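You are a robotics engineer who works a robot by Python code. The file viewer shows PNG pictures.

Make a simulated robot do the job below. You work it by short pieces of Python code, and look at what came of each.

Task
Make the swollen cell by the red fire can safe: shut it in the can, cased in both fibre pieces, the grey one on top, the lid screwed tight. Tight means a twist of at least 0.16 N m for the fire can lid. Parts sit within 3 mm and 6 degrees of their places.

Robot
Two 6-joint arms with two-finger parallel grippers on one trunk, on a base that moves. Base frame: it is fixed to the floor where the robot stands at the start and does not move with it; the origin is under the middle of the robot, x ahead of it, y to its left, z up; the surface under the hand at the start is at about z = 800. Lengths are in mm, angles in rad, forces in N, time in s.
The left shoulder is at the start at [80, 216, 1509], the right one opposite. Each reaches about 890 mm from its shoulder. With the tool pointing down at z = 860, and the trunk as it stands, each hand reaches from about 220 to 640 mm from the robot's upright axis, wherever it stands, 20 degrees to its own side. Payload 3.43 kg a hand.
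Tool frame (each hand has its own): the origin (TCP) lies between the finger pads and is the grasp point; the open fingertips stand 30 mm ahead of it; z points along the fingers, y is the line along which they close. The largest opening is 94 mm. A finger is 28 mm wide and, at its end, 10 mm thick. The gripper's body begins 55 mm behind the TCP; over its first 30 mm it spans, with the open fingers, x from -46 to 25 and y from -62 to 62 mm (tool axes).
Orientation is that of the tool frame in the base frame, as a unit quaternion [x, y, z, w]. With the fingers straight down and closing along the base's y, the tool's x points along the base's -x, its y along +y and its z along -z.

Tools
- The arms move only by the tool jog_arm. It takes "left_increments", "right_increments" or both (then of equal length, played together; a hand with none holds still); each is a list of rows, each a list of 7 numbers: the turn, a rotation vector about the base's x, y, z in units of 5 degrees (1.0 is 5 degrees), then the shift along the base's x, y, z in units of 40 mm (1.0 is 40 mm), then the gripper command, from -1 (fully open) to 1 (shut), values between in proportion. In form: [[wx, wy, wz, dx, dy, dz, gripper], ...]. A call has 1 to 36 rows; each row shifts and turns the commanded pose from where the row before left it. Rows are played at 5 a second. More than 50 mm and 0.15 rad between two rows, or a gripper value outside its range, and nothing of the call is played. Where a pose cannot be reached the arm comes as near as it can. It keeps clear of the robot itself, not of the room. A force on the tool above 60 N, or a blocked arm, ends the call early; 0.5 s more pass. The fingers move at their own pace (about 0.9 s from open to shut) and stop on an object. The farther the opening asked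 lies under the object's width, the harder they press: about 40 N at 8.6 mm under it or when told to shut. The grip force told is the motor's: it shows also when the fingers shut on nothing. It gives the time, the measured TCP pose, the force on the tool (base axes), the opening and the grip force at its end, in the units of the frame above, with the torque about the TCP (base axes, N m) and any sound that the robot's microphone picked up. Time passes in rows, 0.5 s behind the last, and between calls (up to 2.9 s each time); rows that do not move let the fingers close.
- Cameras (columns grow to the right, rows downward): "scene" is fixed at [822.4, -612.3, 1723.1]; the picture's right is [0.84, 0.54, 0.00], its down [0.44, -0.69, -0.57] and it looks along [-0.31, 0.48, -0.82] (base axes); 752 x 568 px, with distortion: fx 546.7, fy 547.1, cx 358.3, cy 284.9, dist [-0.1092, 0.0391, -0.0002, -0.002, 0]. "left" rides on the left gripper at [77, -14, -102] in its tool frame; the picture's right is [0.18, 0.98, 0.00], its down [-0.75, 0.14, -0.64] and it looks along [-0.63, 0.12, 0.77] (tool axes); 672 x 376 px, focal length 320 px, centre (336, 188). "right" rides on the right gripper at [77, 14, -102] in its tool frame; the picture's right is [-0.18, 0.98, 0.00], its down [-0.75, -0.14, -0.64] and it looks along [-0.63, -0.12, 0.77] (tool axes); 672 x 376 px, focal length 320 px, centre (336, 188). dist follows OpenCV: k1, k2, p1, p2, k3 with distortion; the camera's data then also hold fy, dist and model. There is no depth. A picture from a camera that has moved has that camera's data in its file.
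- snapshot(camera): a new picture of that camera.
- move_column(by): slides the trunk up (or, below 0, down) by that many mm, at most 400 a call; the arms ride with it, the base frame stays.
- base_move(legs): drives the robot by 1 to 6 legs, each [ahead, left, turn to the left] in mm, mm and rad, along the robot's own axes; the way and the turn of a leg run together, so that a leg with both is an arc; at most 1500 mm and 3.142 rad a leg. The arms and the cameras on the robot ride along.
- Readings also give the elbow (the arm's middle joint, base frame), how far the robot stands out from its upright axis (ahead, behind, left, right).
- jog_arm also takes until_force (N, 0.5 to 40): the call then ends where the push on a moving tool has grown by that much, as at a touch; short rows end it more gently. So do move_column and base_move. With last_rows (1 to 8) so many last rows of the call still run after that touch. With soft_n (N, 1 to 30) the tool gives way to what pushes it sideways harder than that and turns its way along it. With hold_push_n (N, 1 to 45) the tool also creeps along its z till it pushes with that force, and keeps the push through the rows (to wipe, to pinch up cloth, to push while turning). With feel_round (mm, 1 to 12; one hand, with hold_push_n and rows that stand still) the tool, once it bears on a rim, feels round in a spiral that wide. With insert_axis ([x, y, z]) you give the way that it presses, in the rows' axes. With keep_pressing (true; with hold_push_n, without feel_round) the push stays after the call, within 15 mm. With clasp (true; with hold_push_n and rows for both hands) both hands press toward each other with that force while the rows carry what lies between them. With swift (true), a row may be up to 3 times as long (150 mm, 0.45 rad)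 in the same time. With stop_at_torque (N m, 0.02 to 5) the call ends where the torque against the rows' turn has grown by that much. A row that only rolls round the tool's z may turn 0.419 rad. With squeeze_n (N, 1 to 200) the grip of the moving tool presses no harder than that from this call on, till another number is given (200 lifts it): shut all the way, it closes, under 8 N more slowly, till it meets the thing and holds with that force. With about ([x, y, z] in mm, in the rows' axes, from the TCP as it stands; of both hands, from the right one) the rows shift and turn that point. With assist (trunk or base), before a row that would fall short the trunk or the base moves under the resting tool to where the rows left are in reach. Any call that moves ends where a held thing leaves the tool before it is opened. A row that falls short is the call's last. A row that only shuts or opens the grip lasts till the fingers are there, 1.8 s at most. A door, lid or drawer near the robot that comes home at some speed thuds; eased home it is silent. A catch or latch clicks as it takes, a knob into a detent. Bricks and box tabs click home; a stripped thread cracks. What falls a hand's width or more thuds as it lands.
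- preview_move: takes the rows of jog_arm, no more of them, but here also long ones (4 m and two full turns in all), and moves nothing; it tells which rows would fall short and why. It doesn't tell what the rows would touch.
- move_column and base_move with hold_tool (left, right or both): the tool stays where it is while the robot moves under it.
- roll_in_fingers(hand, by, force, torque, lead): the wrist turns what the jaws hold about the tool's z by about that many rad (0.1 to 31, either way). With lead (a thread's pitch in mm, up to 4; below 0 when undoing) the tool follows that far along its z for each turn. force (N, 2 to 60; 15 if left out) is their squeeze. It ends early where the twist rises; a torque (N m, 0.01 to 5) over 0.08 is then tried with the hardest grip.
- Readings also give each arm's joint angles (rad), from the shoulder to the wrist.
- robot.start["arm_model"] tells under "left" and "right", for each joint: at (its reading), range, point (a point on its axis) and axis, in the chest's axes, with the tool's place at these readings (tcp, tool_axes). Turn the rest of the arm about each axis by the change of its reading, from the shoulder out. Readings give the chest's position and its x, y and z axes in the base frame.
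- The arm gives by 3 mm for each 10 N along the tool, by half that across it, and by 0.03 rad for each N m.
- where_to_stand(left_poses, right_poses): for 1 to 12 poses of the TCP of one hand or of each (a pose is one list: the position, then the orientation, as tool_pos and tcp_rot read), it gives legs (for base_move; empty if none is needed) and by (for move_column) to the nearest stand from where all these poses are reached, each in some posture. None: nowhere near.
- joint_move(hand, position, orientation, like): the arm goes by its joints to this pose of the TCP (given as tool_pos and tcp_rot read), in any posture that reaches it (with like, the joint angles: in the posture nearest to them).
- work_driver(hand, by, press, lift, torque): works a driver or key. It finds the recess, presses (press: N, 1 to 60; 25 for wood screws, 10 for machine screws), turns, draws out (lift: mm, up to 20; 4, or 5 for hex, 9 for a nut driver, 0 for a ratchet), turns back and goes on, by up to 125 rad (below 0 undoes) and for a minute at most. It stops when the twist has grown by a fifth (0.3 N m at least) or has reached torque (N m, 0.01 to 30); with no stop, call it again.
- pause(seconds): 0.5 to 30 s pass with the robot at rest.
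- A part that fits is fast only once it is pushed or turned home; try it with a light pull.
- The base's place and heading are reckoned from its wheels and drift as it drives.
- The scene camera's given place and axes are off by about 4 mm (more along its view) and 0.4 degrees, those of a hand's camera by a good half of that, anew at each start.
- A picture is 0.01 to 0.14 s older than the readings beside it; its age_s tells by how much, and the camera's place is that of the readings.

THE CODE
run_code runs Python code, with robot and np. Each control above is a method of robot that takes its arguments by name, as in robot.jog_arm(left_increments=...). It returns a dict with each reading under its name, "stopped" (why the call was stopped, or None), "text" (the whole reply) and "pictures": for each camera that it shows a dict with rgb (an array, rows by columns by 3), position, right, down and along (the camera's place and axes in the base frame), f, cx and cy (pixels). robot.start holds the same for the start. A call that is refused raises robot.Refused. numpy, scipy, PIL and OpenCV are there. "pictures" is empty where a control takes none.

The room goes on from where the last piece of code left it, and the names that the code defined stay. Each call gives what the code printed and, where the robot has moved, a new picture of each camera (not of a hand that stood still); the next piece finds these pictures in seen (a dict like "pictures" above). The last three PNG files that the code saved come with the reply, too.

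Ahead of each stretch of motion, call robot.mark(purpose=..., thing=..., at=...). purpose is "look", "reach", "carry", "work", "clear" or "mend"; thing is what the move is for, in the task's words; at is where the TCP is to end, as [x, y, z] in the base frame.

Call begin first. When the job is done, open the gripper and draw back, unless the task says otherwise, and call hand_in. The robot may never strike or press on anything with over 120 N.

Request:
begin()

```text
The code runs in /workdir/runs/start0.
clock: 0.0
left_tool_pos: [614.3, 172.9, 1117.5]
left_tcp_rot: [0.001, 1.0, 0.0, 0.0]
left_ft_force: [0.8, -0.3, 0.3]
left_ft_torque: [0.0, 0.02, 0.0]
left_opening: 94.1
left_finger_force: 0.1
left_joint angles: [-0.08, 0.585, 0.0, 1.41, 0.0, -1.995, 0.08]
left_elbow: [311.5, 197.2, 1226.7]
right_tool_pos: [558.8, -307.1, 1082.8]
right_tcp_rot: [0.0, 1.0, 0.0, 0.0]
right_ft_force: [-1.2, -1.1, 0.4]
right_ft_torque: [0.01, 0.02, -0.01]
right_opening: 94.2
right_finger_force: 0.1
right_joint angles: [0.19, 0.422, 0.0, 1.566, 0.0, -1.988, -0.19]
right_elbow: [258.0, -249.7, 1193.5]
trunk travel left (down, up): [-840.0, 0.0]
robot x, y, heading: [-1.4, 0.6, -0.002]
stands out: [660.0, 332.0, 304.0, 370.0]
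chest position: [1.2, 0.8, 1508.7]
chest axes: [[1.0, 0.0, -0.0003], [0.0, 1.0, 0.0], [0.0003, 0.0, 1.0]]
at 0 s; pictures: scene, right, left
```

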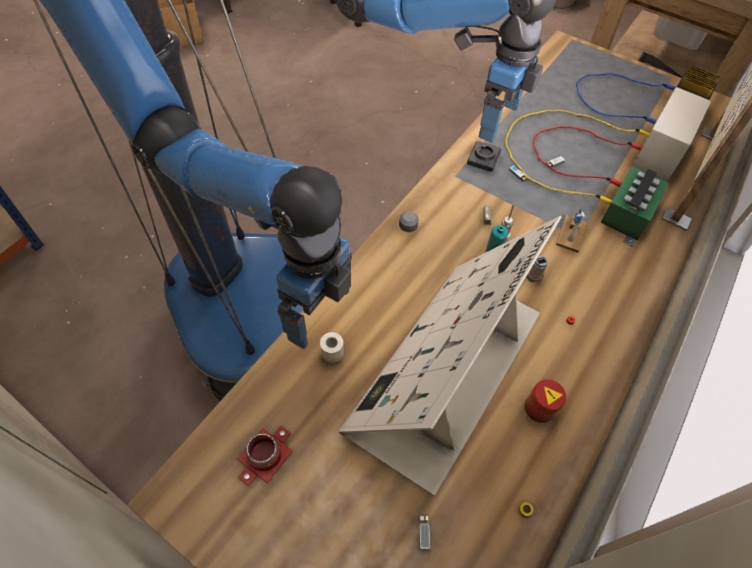

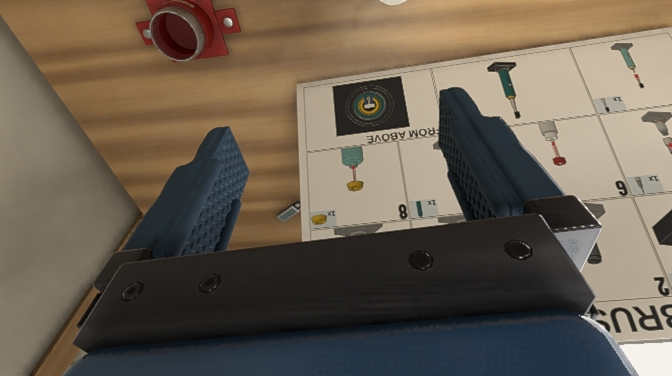

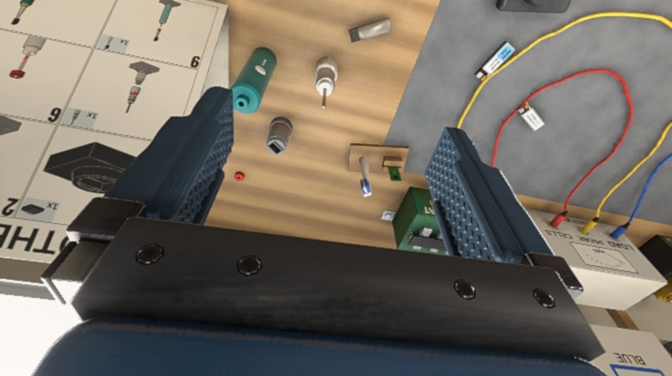

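```python
from PIL import Image
import cv2, json
S=robot.start
print(S.keys())
for k,v in S['pictures'].items():
    print(k,{a:(b if a!='rgb' else b.shape) for a,b in v.items()})
print(S['arm_model'])
def crop(p,box,s,name):
    im=Image.fromarray(p['rgb']).crop(box)
    im=im.resize((int(im.width*s),int(im.height*s)),Image.BICUBIC); im.save(name)
P=S['pictures']
crop(P['scene'],(200,300,600,568),3.2,'a.png')
crop(P['scene'],(370,100,720,340),3.6,'b.png')
crop(P['right'],(100,0,440,240),3.6,'c.png')
```

```text
dict_keys(['stopped', 'text', 'clock', 'left_tool_pos', 'left_tcp_rot', 'left_ft_force', 'left_ft_torque', 'left_opening', 'left_finger_force', 'left_joint angles', 'left_elbow', 'right_tool_pos', 'right_tcp_rot', 'right_ft_force', 'right_ft_torque', 'right_opening', 'right_finger_force', 'right_joint angles', 'right_elbow', 'trunk travel left (down, up)', 'robot x, y, heading', 'stands out', 'chest position', 'chest axes', 'pictures', 'arm_model'])
scene {'position': array([ 822.4, -612.3, 1723.1]), 'right': array([0.842 , 0.5395, 0.    ]), 'down': array([ 0.4448, -0.6943, -0.5658]), 'along': array([-0.3052,  0.4764, -0.8245]), 'f': 546.7, 'cx': 358.3, 'cy': 284.9, 'fy': 547.1, 'dist': array([-0.1092,  0.0391, -0.0002, -0.002 ,  0.    ]), 'model': 'radial', 'age_s': 0.125, 'rgb': (568, 752, 3)}
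right {'position': array([ 481.9, -293.1, 1185. ]), 'right': array([1.844e-01, 9.828e-01, 6.000e-04]), 'down': array([ 0.7538, -0.1419,  0.6417]), 'along': array([ 0.6307, -0.1179, -0.767 ]), 'f': 320.0, 'cx': 336.0, 'cy': 188.0, 'age_s': 0.138, 'rgb': (376, 672, 3)}
left {'position': array([ 537.8,  158.9, 1219.2]), 'right': array([-1.834e-01,  9.830e-01,  5.000e-04]), 'down': array([0.7534, 0.1402, 0.6423]), 'along': array([ 0.6314,  0.1182, -0.7664]), 'f': 320.0, 'cx': 336.0, 'cy': 188.0, 'age_s': 0.12, 'rgb': (376, 672, 3)}
{'left': {'at': [-0.07959, 0.58503, 0.0, 1.4097, 0.0, -1.99474, 0.07959], 'range': [[-1.8675, 1.8675], [-1.15192, 2.16421], [0.0, 0.0], [0.03491, 2.56563], [-2.86234, 2.86234], [-2.00713, 2.00713], [-3.00197, 3.00197]], 'point': [[79.5, 215.7, 102.1], [79.6, 215.7, 0.2], [139.4, 210.9, -90.4], [309.9, 197.3, -281.4], [417.4, 188.7, -273.3], [613.6, 173.1, -184.4], [613.6, 173.1, -254.4]], 'axis': [[-0.0003, 0.0, 1.0], [-0.0794, -0.9968, 0.0], [0.0, 0.0, 0.0], [-0.0794, -0.9968, 0.0], [-0.9085, 0.0724, -0.4116], [-0.0794, -0.9968, 0.0], [-0.0004, 0.0, 1.0]], 'slides': [False, False, False, False, False, False, False], 'tcp': [613.7, 173.1, -389.4], 'tool_axes': [[-1.0, 0.0, -0.0004], [0.0, 1.0, 0.0], [0.0004, 0.0, -1.0]]}, 'right': {'at': [0.19059, 0.42185, 0.0, 1.56608, -0.00017, -1.98793, -0.19059], 'range': [[-1.8675, 1.8675], [-1.15192, 2.16421], [0.0, 0.0], [0.03491, 2.56563], [-2.86234, 2.86234], [-2.00713, 2.00713], [-3.00197, 3.00197]], 'point': [[79.5, -215.6, 102.1], [79.6, -215.6, 0.2], [123.3, -224.0, -98.9], [258.5, -250.1, -315.2], [364.5, -270.5, -307.9], [558.3, -307.9, -220.3], [558.3, -307.9, -290.3]], 'axis': [[0.0003, 0.0, -1.0], [-0.1894, -0.9819, 0.0], [0.0, 0.0, 0.0], [-0.1894, -0.9819, 0.0], [0.8976, -0.1732, 0.4053], [-0.1894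, -0.9819, 0.0001], [0.0002, -0.0001, -1.0]], 'slides': [False, False, False, False, False, False, False], 'tcp': [558.3, -307.9, -425.3], 'tool_axes': [[-1.0, 0.0, -0.0002], [0.0, 1.0, -0.0001], [0.0002, -0.0001, -1.0]]}}
at 0 s; pictures: a.png, b.png, c.png
```

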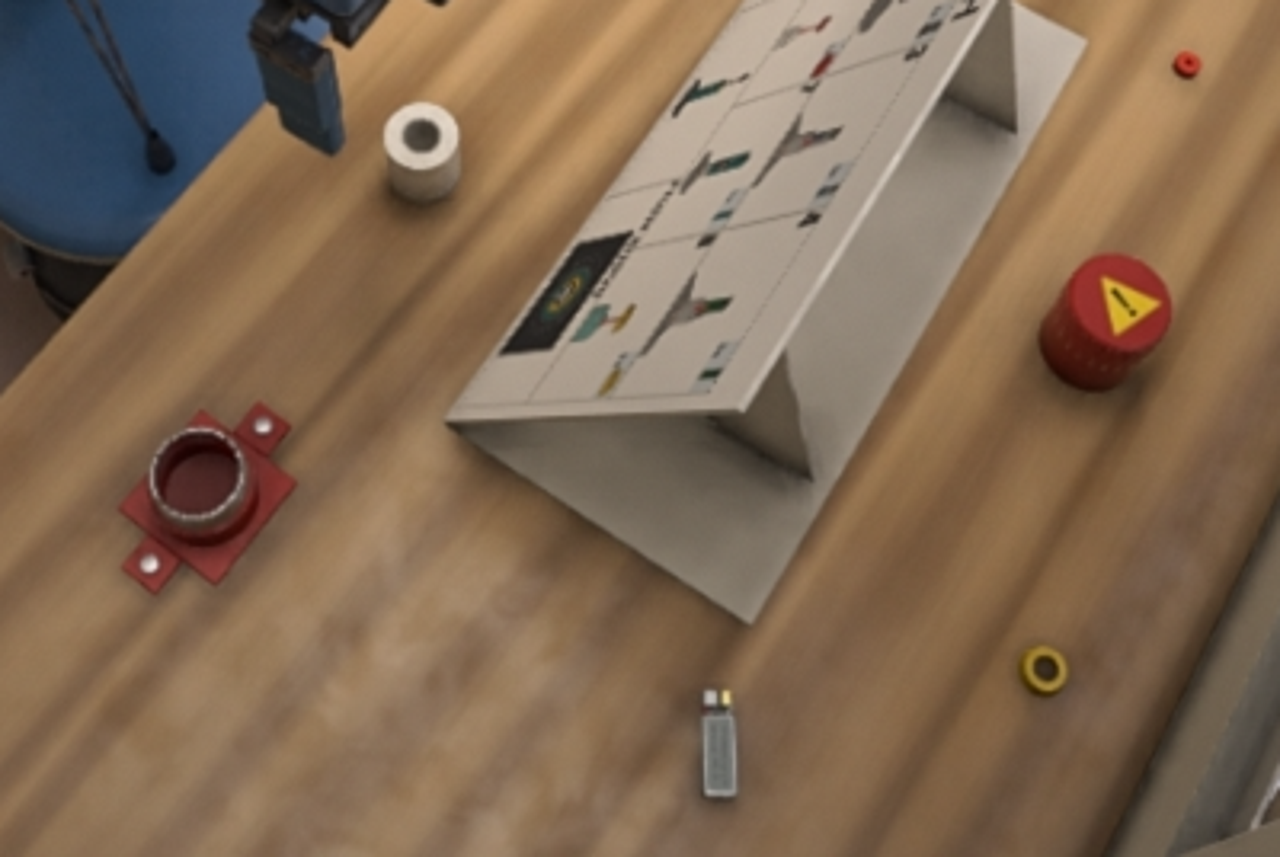

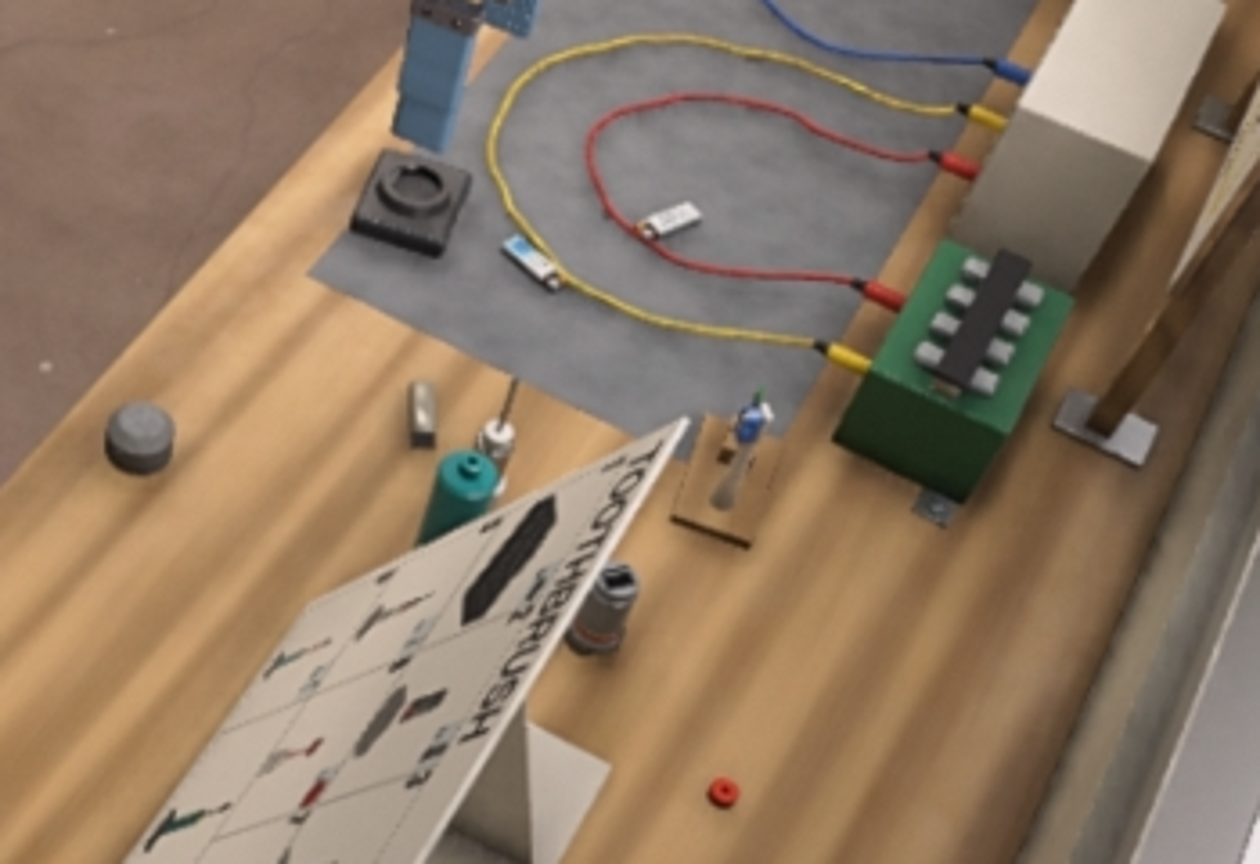

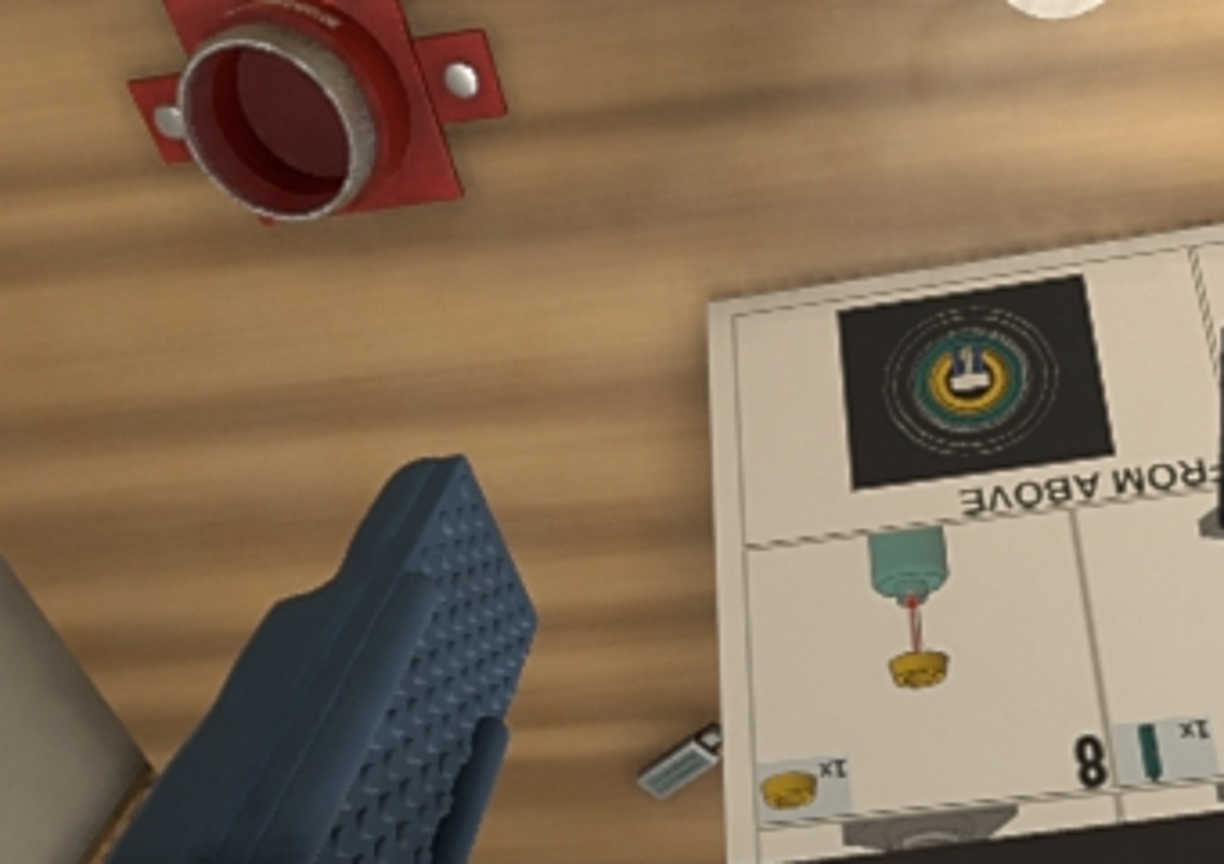

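```python
def ray(p,u,v):
    if 'dist' in p and p.get('dist') is not None:
        K=np.array([[p['f'],0,p['cx']],[0,p.get('fy',p['f']),p['cy']],[0,0,1]])
        x,y=cv2.undistortPoints(np.array([[[u,v]]],float),K,np.array(p['dist']))[0,0]
    else:
        x=(u-p['cx'])/p['f']; y=(v-p['cy'])/p['f']
    d=np.array(p['along'])+x*np.array(p['right'])+y*np.array(p['down'])
    return np.array(p['position'],float),d/np.linalg.norm(d)
def onz(p,u,v,z):
    o,d=ray(p,u,v); return o+d*(z-o[2])/d[2]
def proj(p,X):
    X=np.atleast_2d(np.array(X,float))-np.array(p['position'])
    c=np.stack([X@np.array(p['right']),X@np.array(p['down']),X@np.array(p['along'])],1)
    x=c[:,0]/c[:,2]; y=c[:,1]/c[:,2]
    if 'dist' in p and p.get('dist') is not None:
        k1,k2,p1,p2,k3=p['dist']; r2=x*x+y*y; k=1+k1*r2+k2*r2*r2+k3*r2**3
        x,y=x*k+2*p1*x*y+p2*(r2+2*x*x), y*k+p1*(r2+2*y*y)+2*p2*x*y
    return np.stack([p['cx']+p['f']*x,p['cy']+p.get('fy',p['f'])*y],1)
def tri(obs):
    A=np.zeros((3,3));b=np.zeros(3);R=[]
    for p,u,v in obs:
        o,d=ray(p,u,v);M=np.eye(3)-np.outer(d,d);A+=M;b+=M@o;R.append((o,M))
    X=np.linalg.solve(A,b)
    return X,[round(float(np.linalg.norm(M@(X-o))),2) for o,M in R]
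np.set_printoptions(precision=2,suppress=True)
sc=P['scene']
for n,(u,v) in dict(can=(265,455),white=(332,353),grey=(408,224),lid=(544,408),cell1=(425,533),cell2=(487,214),c3=(517,172),c4=(556,161),ring=(526,510)).items():
    print(n,onz(sc,u,v,800))
print('screws',tri([(sc,200+262/3.2,300+426/3.2),(P['right'],100+461/3.6,79/3.6)]),tri([(sc,200+149/3.2,300+565/3.2),(P['right'],100+170/3.6,121/3.6)]))
def multi(items,name):
    ims=[]
    for p,box,s in items:
        im=Image.fromarray(p['rgb']).crop(box); ims.append(im.resize((int(im.width*s),int(im.height*s)),Image.BICUBIC))
    W=sum(i.width for i in ims);H=max(i.height for i in ims)
    o=Image.new('RGB',(W,H));x=0
    for i in ims:o.paste(i,(x,0));x+=i.width
    o.save(name)
multi([(sc,(405,505,445,560),12),(P['right'],(265,190,315,235),12)],'a.png')
multi([(sc,(467,195,507,235),12),(P['left'],(340,5,400,55),12)],'b.png')
multi([(sc,(312,325,352,370),11),(sc,(390,203,428,241),11),(sc,(518,373,572,428),9)],'c.png')
```

```text
can [ 536.61 -460.8   800.  ]
white [ 523.02 -237.06  800.  ]
grey [485.27 118.89 800.  ]
lid [ 908.25 -124.66  800.  ]
cell1 [ 828.43 -424.27  800.  ]
cell2 [621.61 242.93 800.  ]
c3 [626.21 408.7  800.  ]
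c4 [693.6 500.7 800. ]
ring [ 952.28 -306.19  800.  ]
screws (array([ 541.97, -418.18,  816.87]), [0.98, 0.98]) (array([ 537.01, -509.08,  814.41]), [0.83, 0.83])
at 0 s; pictures: a.png, b.png, c.png
```

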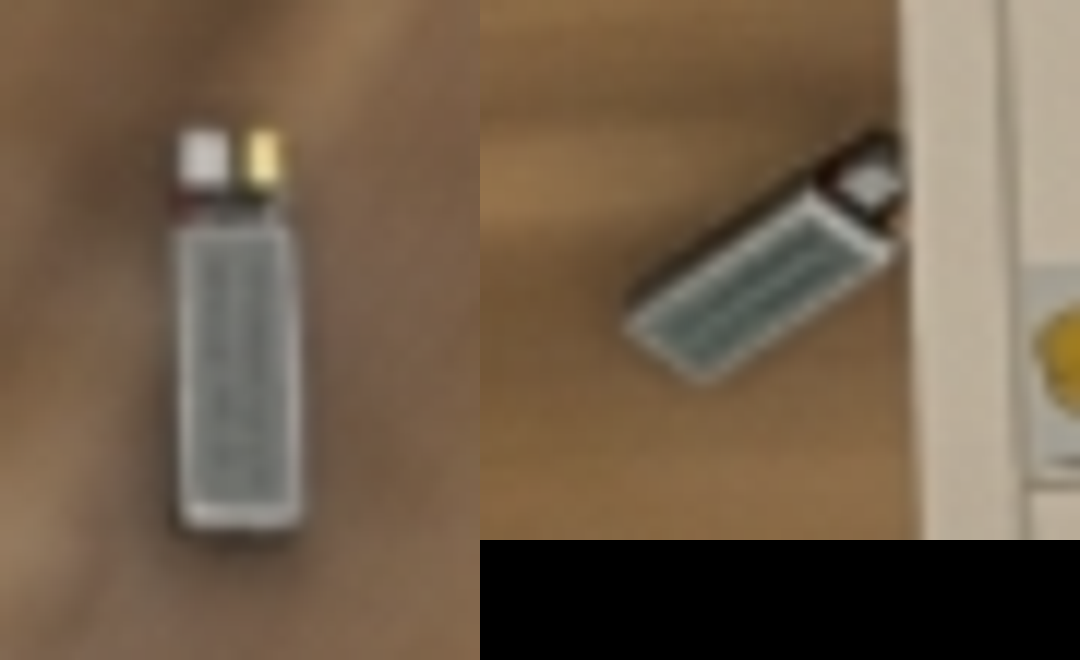

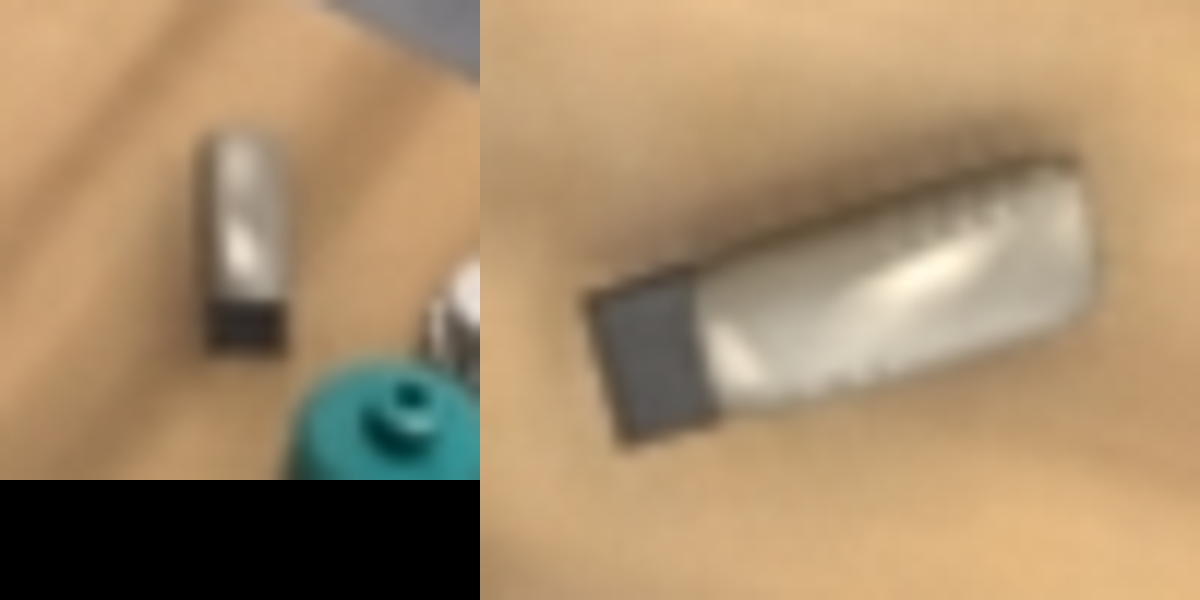

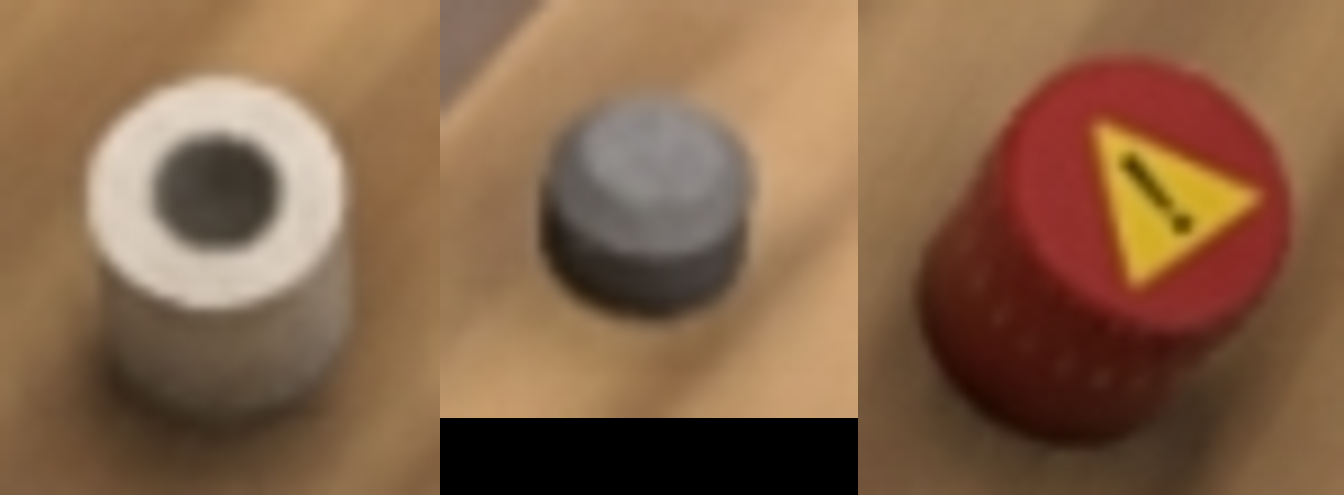

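```python
def snap(cam,n=4):
    ims=[];p=None
    for i in range(n):
        r=robot.snapshot(camera=cam); p=dict(r['pictures'][cam]); ims.append(p['rgb'].astype(float))
    p['rgb']=np.clip(np.mean(ims,0)+0.5,0,255).astype(np.uint8)
    return p
sc0=snap('scene'); L0=snap('left'); R0=snap('right')
from PIL import ImageDraw
def grid(p,box,s,name=None,step=10,pts=None,gamma=1.0):
    a=p['rgb']
    if gamma!=1.0: a=(255*(a/255.)**gamma).astype(np.uint8)
    im=Image.fromarray(a).crop(box); im=im.resize((int(im.width*s),int(im.height*s)),Image.BICUBIC)
    d=ImageDraw.Draw(im)
    for u in range((box[0]//step+1)*step,box[2],step):
        x=(u+0.5-box[0])*s; d.line([(x,0),(x,8)],fill=(255,255,0)); d.text((x+2,8),str(u),fill=(255,255,0))
    for v in range((box[1]//step+1)*step,box[3],step):
        y=(v+0.5-box[1])*s; d.line([(0,y),(8,y)],fill=(255,255,0)); d.text((10,y-5),str(v),fill=(255,255,0))
    if pts is not None:
        for q,col in pts:
            for u,v in np.atleast_2d(q):
                x=(u+0.5-box[0])*s;y=(v+0.5-box[1])*s; d.ellipse([x-1.2,y-1.2,x+1.2,y+1.2],fill=col)
    if name: im.save(name)
    return im
grid(L0,(220,0,580,200),3.6,'a.png',20)
grid(sc0,(440,130,620,340),5,'b.png',20)
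grid(sc0,(230,415,305,495),12,'c.png',10)
print(robot.snapshot(camera='scene')['text'])
```

```text
taken
at 0 s; pictures: a.png, b.png, c.png
```

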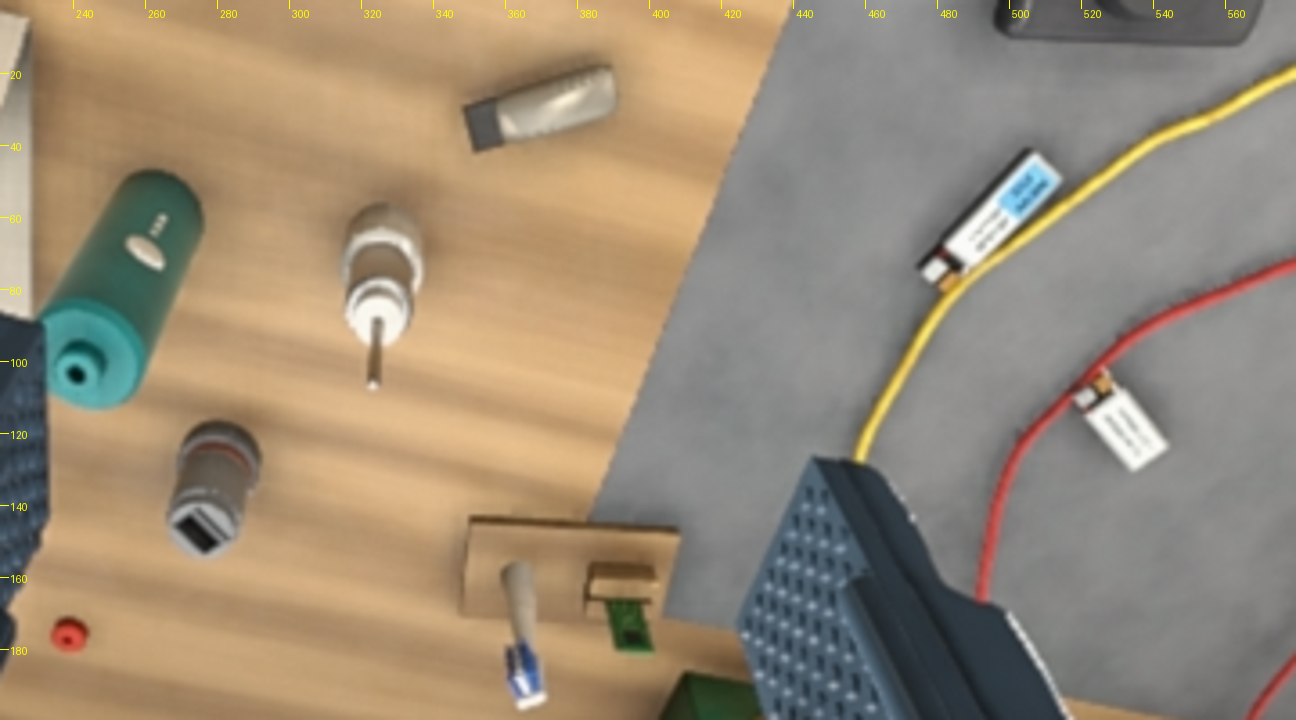

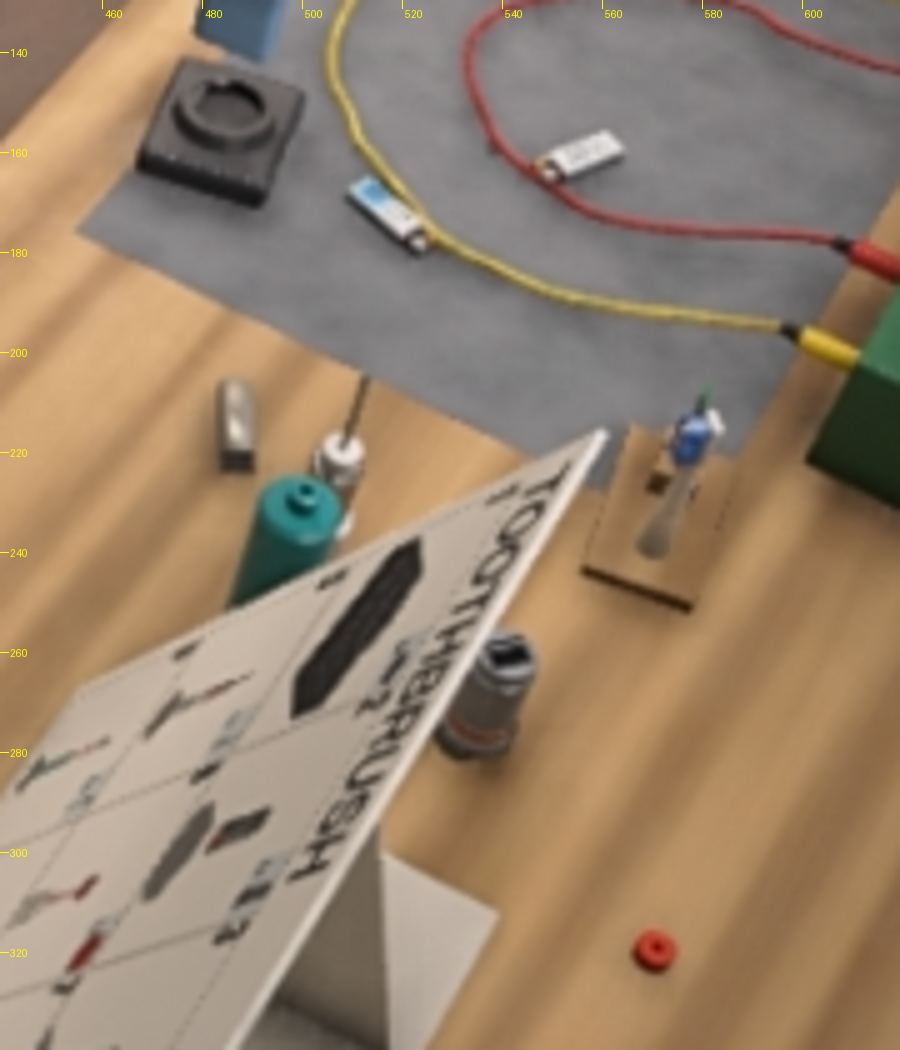

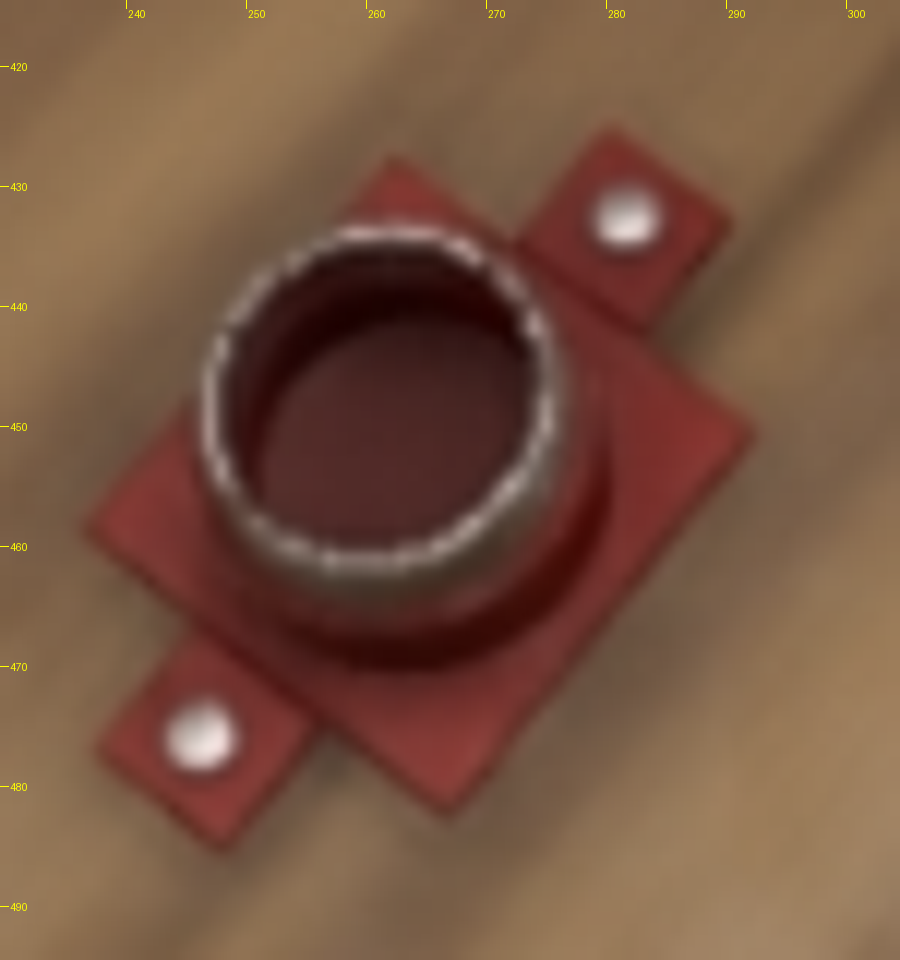

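```python
def g(box,s,x,y): return (box[0]+x/s-0.5,box[1]+y/s-0.5)
bl=(220,0);bs=(440,130)
def LS(a,b): return tri([(L0,*g(bl,3.6,*a)),(sc0,*g(bs,5,*b))])
print('red ring',LS((70,636),(656,947)))
print('teal top',LS((76,373),(307,491)))
print('motor tip',LS((373,384),(366,375)))
print('grey top',LS((203,530),(508,652)))
print('cell dark top ctr',LS((484,126),(238,455)))
print('wood corner',LS((470,521),(584,567)))
print('blue cell tab',LS((934,270),(417,245)))
print('brush head',LS((524,690),(693,425)))
print('mat edge pts',onz(sc0,*g(bs,5,78,231),806))
grid(R0,(125,0,255,75),9,'a.png',10)
grid(sc0,(320,390,560,560),5,'b.png',20)
grid(R0,(260,0,672,376),3,'c.png',20)
```

```text
red ring (array([879.05,  66.  , 815.19]), [3.95, 3.95])
teal top (array([686.57,  96.29, 937.52]), [2.67, 2.67])
motor tip (array([680.25, 173.83, 927.57]), [2.82, 2.82])
grey top (array([776.86, 125.65, 867.51]), [3.54, 3.54])
cell dark top ctr (array([634.23, 198.54, 827.79]), [2.01, 2.01])
wood corner (array([785.34, 228.12, 819.32]), [4.13, 4.13])
blue cell tab (array([650.88, 360.23, 829.66]), [3.01, 3.01])
brush head (array([801.4 , 248.64, 901.16]), [3.12, 3.12])
mat edge pts [507.17 307.27 806.  ]
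at 0 s; pictures: a.png, b.png, c.png
```

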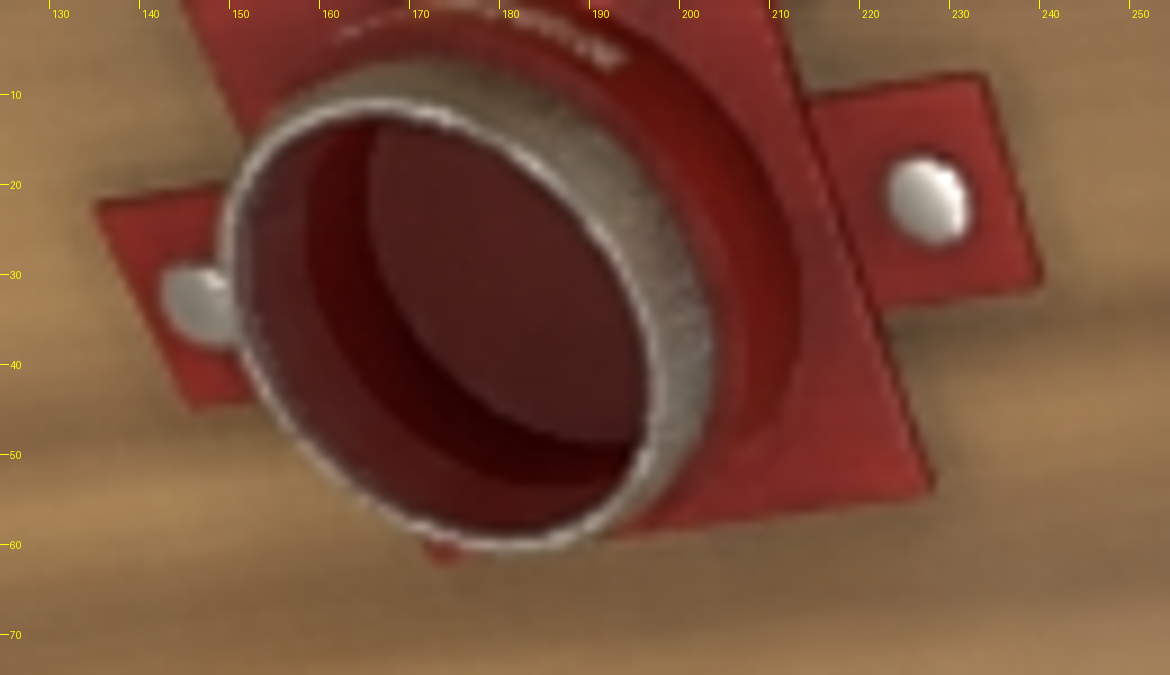

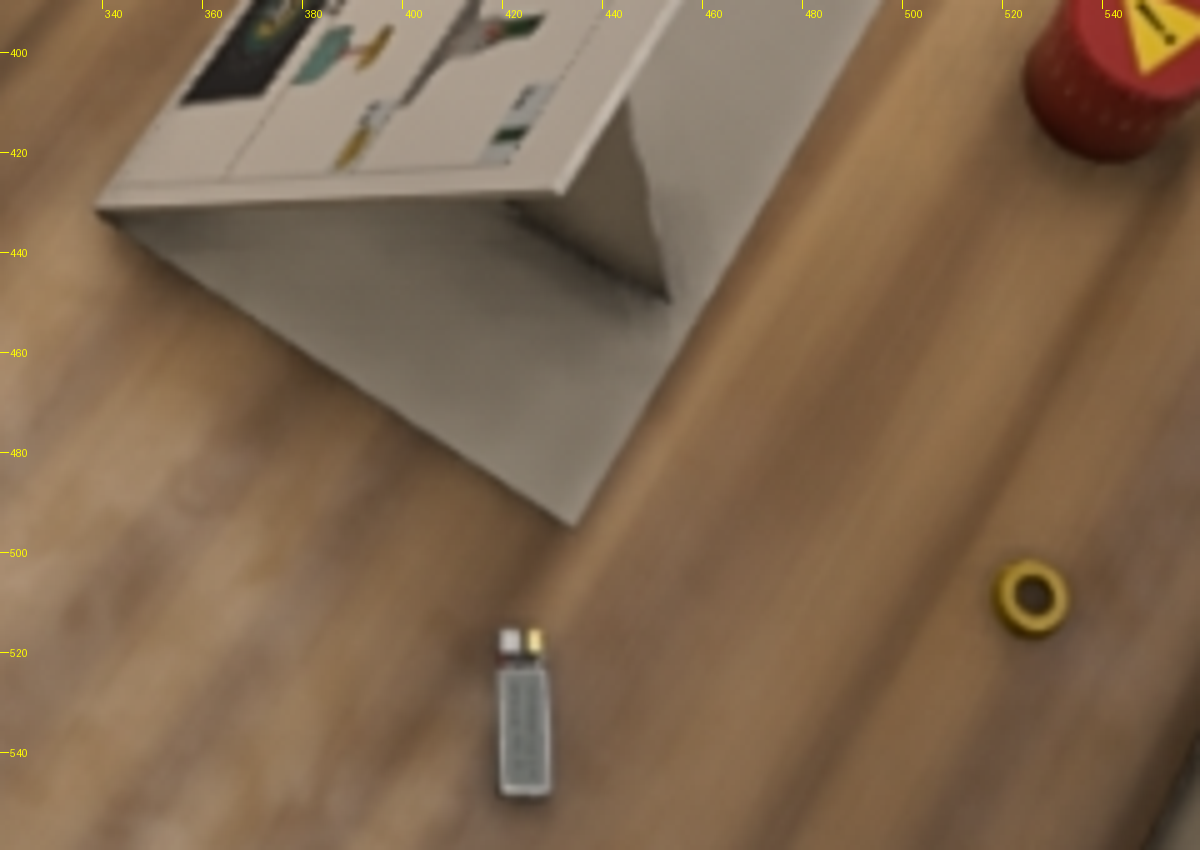

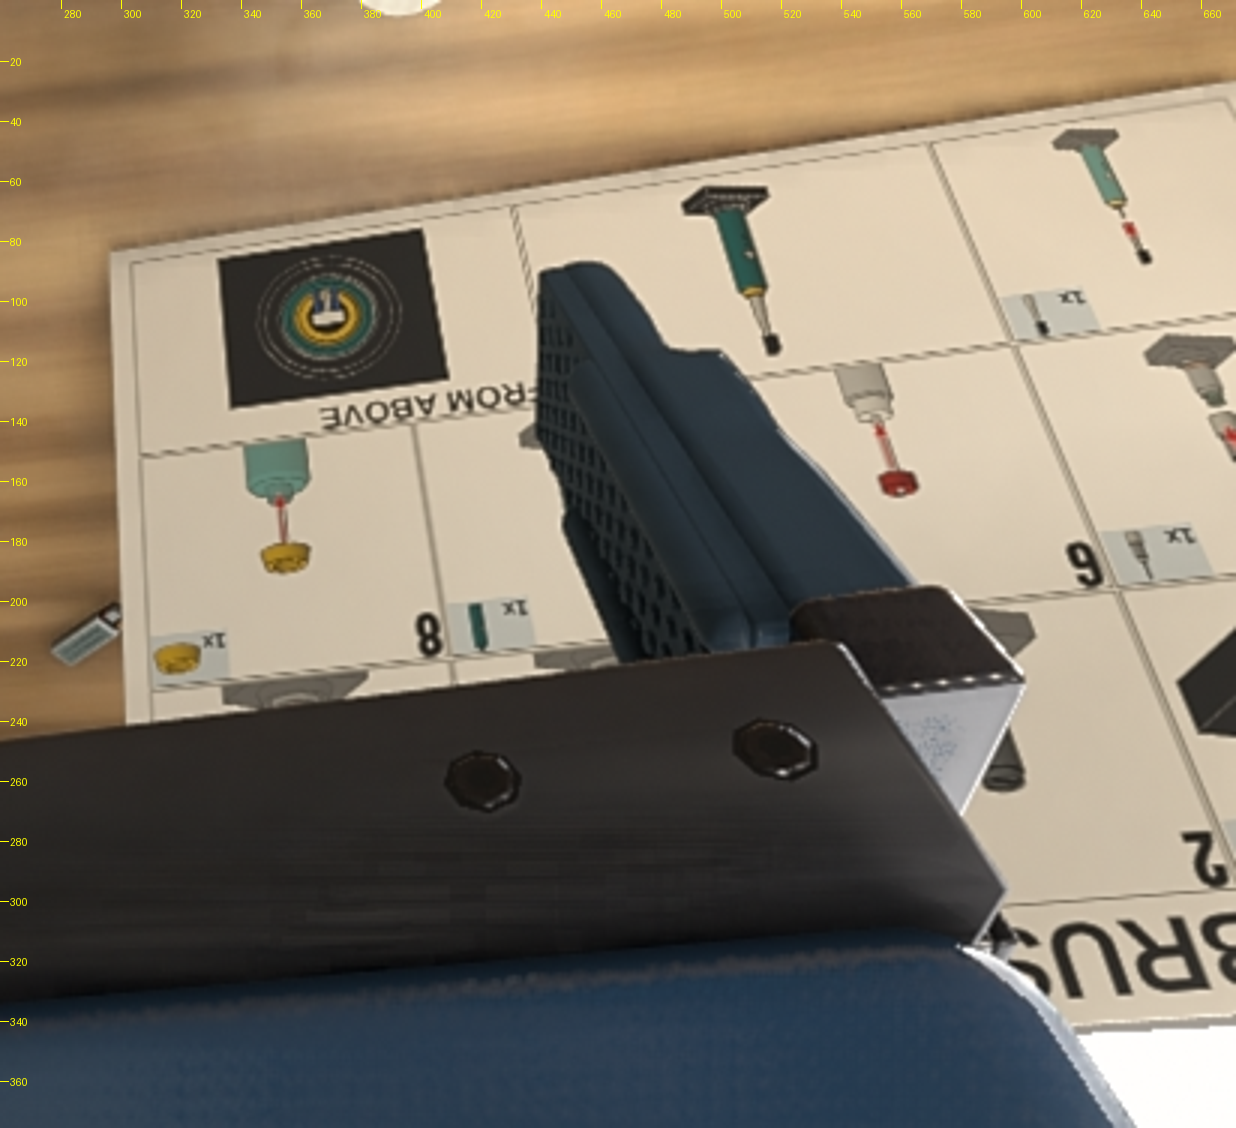

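```python
from scipy.optimize import least_squares
from scipy.spatial.transform import Rotation as Ro
br=(125,0); bsc=(230,415); bR=(260,0); bs2=(320,390)
pts={
'red':[(L0,g(bl,3.6,70,636)),(sc0,g(bs,5,656,947))],
'teal':[(L0,g(bl,3.6,76,373)),(sc0,g(bs,5,307,491))],
'motor':[(L0,g(bl,3.6,373,384)),(sc0,g(bs,5,366,375))],
'greytop':[(L0,g(bl,3.6,203,530)),(sc0,g(bs,5,508,652))],
'celldark':[(L0,g(bl,3.6,484,126)),(sc0,g(bs,5,238,455))],
'wood':[(L0,g(bl,3.6,470,521)),(sc0,g(bs,5,584,567))],
'bluetab':[(L0,g(bl,3.6,934,270)),(sc0,g(bs,5,417,245))],
'screw1':[(R0,g(br,9,929,201)),(sc0,g(bsc,12,626,219))],
'screw2':[(R0,g(br,9,203,304)),(sc0,g(bsc,12,200,737))],
'tab1a':[(R0,g(br,9,985,73)),(sc0,g(bsc,12,611,121))],
'tab1b':[(R0,g(br,9,1044,286)),(sc0,g(bsc,12,735,222))],
'tab2a':[(R0,g(br,9,94,203)),(sc0,g(bsc,12,93,748))],
'tab2b':[(R0,g(br,9,192,412)),(sc0,g(bsc,12,222,855))],
'plate1':[(R0,g(br,9,936,491)),(sc0,g(bsc,12,757,431))],
'plate2':[(R0,g(br,9,438,567)),(sc0,g(bsc,12,447,820))],
'board':[(R0,g(bR,3,110,252)),(sc0,g(bs2,5,96,207))],
'blk1':[(R0,g(bR,3,218,259)),(sc0,g(bs2,5,179,105))],
'blk2':[(R0,g(bR,3,230,409)),(sc0,g(bs2,5,266,94))],
'yel':[(R0,g(bR,3,177,658)),(sc0,g(bs2,5,351,150))],
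'cell1a':[(R0,g(bR,3,52,652)),(sc0,g(bs2,5,500,795))],
'cell1b':[(R0,g(bR,3,70,666)),(sc0,g(bs2,5,550,795))],
}
for k,o in pts.items(): print(k,*tri([(p,*uv) for p,uv in o]))
def adj(p,c):
    # c: 3 shift (cam axes), 3 rot (cam axes)
    M=np.stack([p['right'],p['down'],p['along']],1)
    u,_,vt=np.linalg.svd(M);M=u@vt
    q=dict(p);q['position']=np.array(p['position'])+M@c[:3]
    M2=M@Ro.from_rotvec(c[3:6]).as_matrix()
    q['right'],q['down'],q['along']=M2.T
    return q
sc0['cam']='scene';L0['cam']='left';R0['cam']='right'
names=list(pts)
X0=np.array([tri([(p,*uv) for p,uv in pts[k]])[0] for k in names])
ci={'scene':0,'left':1,'right':2}
sig=np.array([[3,3,5,.005,.005,.005],[1.5,1.5,2,.003,.003,.003],[1.5,1.5,2,.003,.003,.003]])
def res(x):
    C=x[:18].reshape(3,6)*sig;X=x[18:].reshape(-1,3);r=list(x[:18])
    cache={}
    for k,Xk in zip(names,X):
        for p,uv in pts[k]:
            if id(p) not in cache: cache[id(p)]=adj(p,C[ci[p['cam']]])
            r+=list((proj(cache[id(p)],Xk)[0]-uv)/0.4)
    return np.array(r)
s=least_squares(res,np.r_[np.zeros(18),X0.ravel()],loss='soft_l1')
C=s.x[:18].reshape(3,6)*sig;print(s.x[:18].reshape(3,6),s.cost)
for k,Xk in zip(names,s.x[18:].reshape(-1,3)):print(k,Xk)
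sA=adj(sc0,C[0]);LA=adj(L0,C[1]);RA=adj(R0,C[2])
```

```text
red [879.05  66.   815.19] [3.95, 3.95]
teal [686.57  96.29 937.52] [2.67, 2.67]
motor [680.25 173.83 927.57] [2.82, 2.82]
greytop [776.86 125.65 867.51] [3.54, 3.54]
celldark [634.23 198.54 827.79] [2.01, 2.01]
wood [785.34 228.12 819.32] [4.13, 4.13]
bluetab [650.88 360.23 829.66] [3.01, 3.01]
screw1 [ 541.62 -418.09  818.02] [0.98, 0.98]
screw2 [ 536.33 -508.61  815.46] [0.6, 0.6]
tab1a [ 530.58 -407.18  816.44] [0.93, 0.93]
tab1b [ 553.61 -409.36  814.28] [1.28, 1.28]
tab2a [ 524.12 -517.36  811.94] [0.24, 0.24]
tab2b [ 547.83 -519.12  811.6 ] [0.5, 0.5]
plate1 [ 573.85 -431.93  812.66] [1.27, 1.27]
plate2 [ 570.7  -498.54  811.96] [0.64, 0.64]
board [ 620.24 -363.92  816.69] [3.02, 3.02]
blk1 [ 626.56 -321.5   827.48] [3.26, 3.26]
blk2 [ 660.21 -322.36  883.33] [4.09, 4.09]
yel [ 705.42 -349.74  959.84] [3.17, 3.17]
cell1a [ 830.87 -454.15  814.57] [2.78, 2.78]
cell1b [ 843.55 -446.84  814.86] [3.72, 3.72]
[[-0.31  1.34  0.36 -1.37 -0.15  0.5 ]
 [ 0.05  0.21  0.24 -0.26  0.22 -1.16]
 [ 0.16 -0.04 -0.72  0.18  0.11  0.26]] 6.70103177044086
red [885.37  62.3  804.51]
teal [691.1   92.74 926.04]
motor [684.93 173.04 913.81]
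greytop [782.48 123.06 855.53]
celldark [637.63 199.17 809.57]
wood [791.31 228.33 804.39]
bluetab [654.93 369.   806.8 ]
screw1 [ 542.3  -423.57  802.99]
screw2 [ 536.7 -515.9  803.2]
tab1a [ 530.92 -412.4   800.55]
tab1b [ 554.6  -414.63  799.25]
tab2a [ 524.29 -524.76  799.56]
tab2b [ 548.54 -526.47  799.69]
plate1 [ 575.34 -437.67  798.95]
plate2 [ 572.04 -505.45  799.96]
board [ 622.68 -368.22  803.16]
blk1 [ 629.34 -324.68  813.94]
blk2 [ 663.33 -326.01  873.18]
yel [ 709.26 -353.79  953.49]
cell1a [ 835.22 -459.7   807.12]
cell1b [ 847.97 -452.19  807.54]
at 0 s; pictures: none, as the robot has not moved
```

```python
def circ(c,r,n=72):
    t=np.linspace(0,2*np.pi,n,endpoint=False);return np.stack([c[0]+r*np.cos(t),c[1]+r*np.sin(t),np.full(n,c[2])],1)
def fitcirc(obs,x0,fix={}):
    # obs: list of (pic,[(u,v)..]); x=cx,cy,z,r
    def f(x):
        x=x.copy()
        for k,v in fix.items():x[k]=v
        r=[]
        for p,uvs in obs:
            for u,v in uvs:
                Q=onz(p,u,v,x[2]); r.append(np.hypot(*(Q[:2]-x[:2]))-x[3])
        return np.array(r)
    s=least_squares(f,np.array(x0,float));x=s.x
    for k,v in fix.items():x[k]=v
    return x,float(np.sqrt(np.mean(s.fun**2)))
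can=fitcirc([(RA,[g(br,9,*q) for q in [(228,260),(260,150),(370,103),(500,140),(600,235),(657,370),(635,480),(520,545),(400,512),(280,405)]]),
 (sA,[g(bsc,12,*q) for q in [(210,400),(240,310),(380,231),(470,250),(540,340),(545,420),(480,520),(380,562),(280,542)]])],[540,-470,830,24])
print('can rim mid',can)
bw=(312,325)
wt=[g(bw,11,*q) for q in [(87,190),(120,110),(220,73),(310,110),(347,190),(310,275),(215,310),(120,275)]]
wi=[g(bw,11,*q) for q in [(152,190),(218,131),(284,190),(216,250)]]
wb=[g(bw,11,*q) for q in [(105,350),(150,405),(225,425),(300,405),(350,330)]]
b,_=fitcirc([(sA,wb)],[520,-240,798,20],{2:798});print('white bottom',b)
for z in (830,840,845,850): print(z,fitcirc([(sA,wt)],[520,-240,z,20],{2:z}),fitcirc([(sA,wi)],[520,-240,z,10],{2:z}))
bg=(390,203)
gb=[g(bg,11,x-440,y) for x,y in [(542,230),(570,288),(650,318),(720,295),(748,230)]]
print('grey bottom',fitcirc([(sA,gb)],[485,118,798,20],{2:798}))
gm=[g(bg,11,x-440,y) for x,y in [(548,180),(580,232),(650,255),(725,230),(752,180)]]
gt=[g(bg,11,x-440,y) for x,y in [(582,150),(650,92),(722,150),(650,205)]]
for z in (815,820,825,830):print(z,fitcirc([(sA,gm)],[485,118,z,20],{2:z}),fitcirc([(sA,gt)],[485,118,z,20],{2:z}))
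bd=(518,373)
lb=[g(bd,9,x-858,y) for x,y in [(920,290),(935,360),(990,420),(1080,445),(1150,420)]]
lt=[g(bd,9,x-858,y) for x,y in [(1000,160),(1040,85),(1125,54),(1230,105),(1292,220),(1260,300),(1170,333),(1050,275)]]
print('lid bottom',fitcirc([(sA,lb)],[908,-125,798,26],{2:798}))
for z in (840,850,860,870):print(z,fitcirc([(sA,lt)],[908,-125,z,26],{2:z}))
# board
for z in (980,1000,1020,1040): print('top',z,onz(sA,431.5,427.5,z),onz(sA,560.5,216,z),onz(RA,620,341,z))
print('base',onz(sA,434,494.5,800),onz(sA,539,312,800),onz(sA,455,267.5,803))
print('edge',onz(sA,130,503,798),onz(sA,555,32,798),onz(sA,548,567,798),onz(sA,190,566,798))
```

```text
can rim mid (array([ 539.4 , -469.81,  839.07,   23.07]), 0.25394063319121524)
white bottom [ 527.39 -246.97  798.     21.64]
830 (array([ 523.59, -241.98,  830.  ,   22.13]), 0.3542350234777832) (array([ 523.82, -241.72,  830.  ,   11.13]), 0.10109681786505839)
840 (array([ 526.95, -246.17,  840.  ,   21.88]), 0.3502518784911735) (array([ 527.19, -245.91,  840.  ,   11.  ]), 0.09996004918902143)
845 (array([ 528.64, -248.27,  845.  ,   21.76]), 0.3482603059981063) (array([ 528.87, -248.01,  845.  ,   10.94]), 0.09939166483262617)
850 (array([ 530.32, -250.36,  850.  ,   21.63]), 0.3462687335055124) (array([ 530.55, -250.11,  850.  ,   10.88]), 0.09882328049904868)
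grey bottom (array([491.87, 104.86, 798.  ,  20.76]), 0.14444079018589714)
815 (array([490.76, 105.7 , 815.  ,  20.26]), 0.20118189482099835) (array([487.6 , 112.47, 815.  ,  14.44]), 0.4662164441488398)
820 (array([492.6 , 101.72, 820.  ,  20.15]), 0.20006957520239702) (array([489.46, 108.45, 820.  ,  14.36]), 0.463638768236631)
825 (array([494.43,  97.74, 825.  ,  20.04]), 0.19895725569497466) (array([491.31, 104.42, 825.  ,  14.28]), 0.4610610926694919)
830 (array([496.27,  93.75, 830.  ,  19.93]), 0.197844936180047) (array([493.16, 100.4 , 830.  ,  14.2 ]), 0.4584834171112565)
lid bottom (array([ 903.12, -140.07,  798.  ,   26.99]), 0.06471523643652745)
840 (array([ 905.18, -128.63,  840.  ,   28.36]), 0.6725194077308181)
850 (array([ 904.24, -134.15,  850.  ,   28.03]), 0.6648713619707516)
860 (array([ 903.31, -139.68,  860.  ,   27.71]), 0.6572233164652742)
870 (array([ 902.37, -145.21,  870.  ,   27.39]), 0.6495752710307185)
top 980 [ 768.66 -342.01  980.  ] [781.72 130.67 980.  ] [998.87  15.16 980.  ]
top 1000 [ 770.13 -349.39 1000.  ] [ 782.83  110.5  1000.  ] [ 948.6   -14.72 1000.  ]
top 1020 [ 771.59 -356.77 1020.  ] [ 783.95   90.34 1020.  ] [ 898.34  -44.6  1020.  ]
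top 1040 [ 773.06 -364.15 1040.  ] [ 785.06   70.17 1040.  ] [ 848.08  -74.48 1040.  ]
base [ 814.09 -373.76  800.  ] [825.14  46.44 800.  ] [633.89  51.03 803.  ]
edge [ 402.68 -657.    798.  ] [ 492.87 1041.69  798.  ] [1020.07 -377.84  798.  ] [ 549.45 -673.87  798.  ]
at 0 s; pictures: none, as the robot has not moved
```

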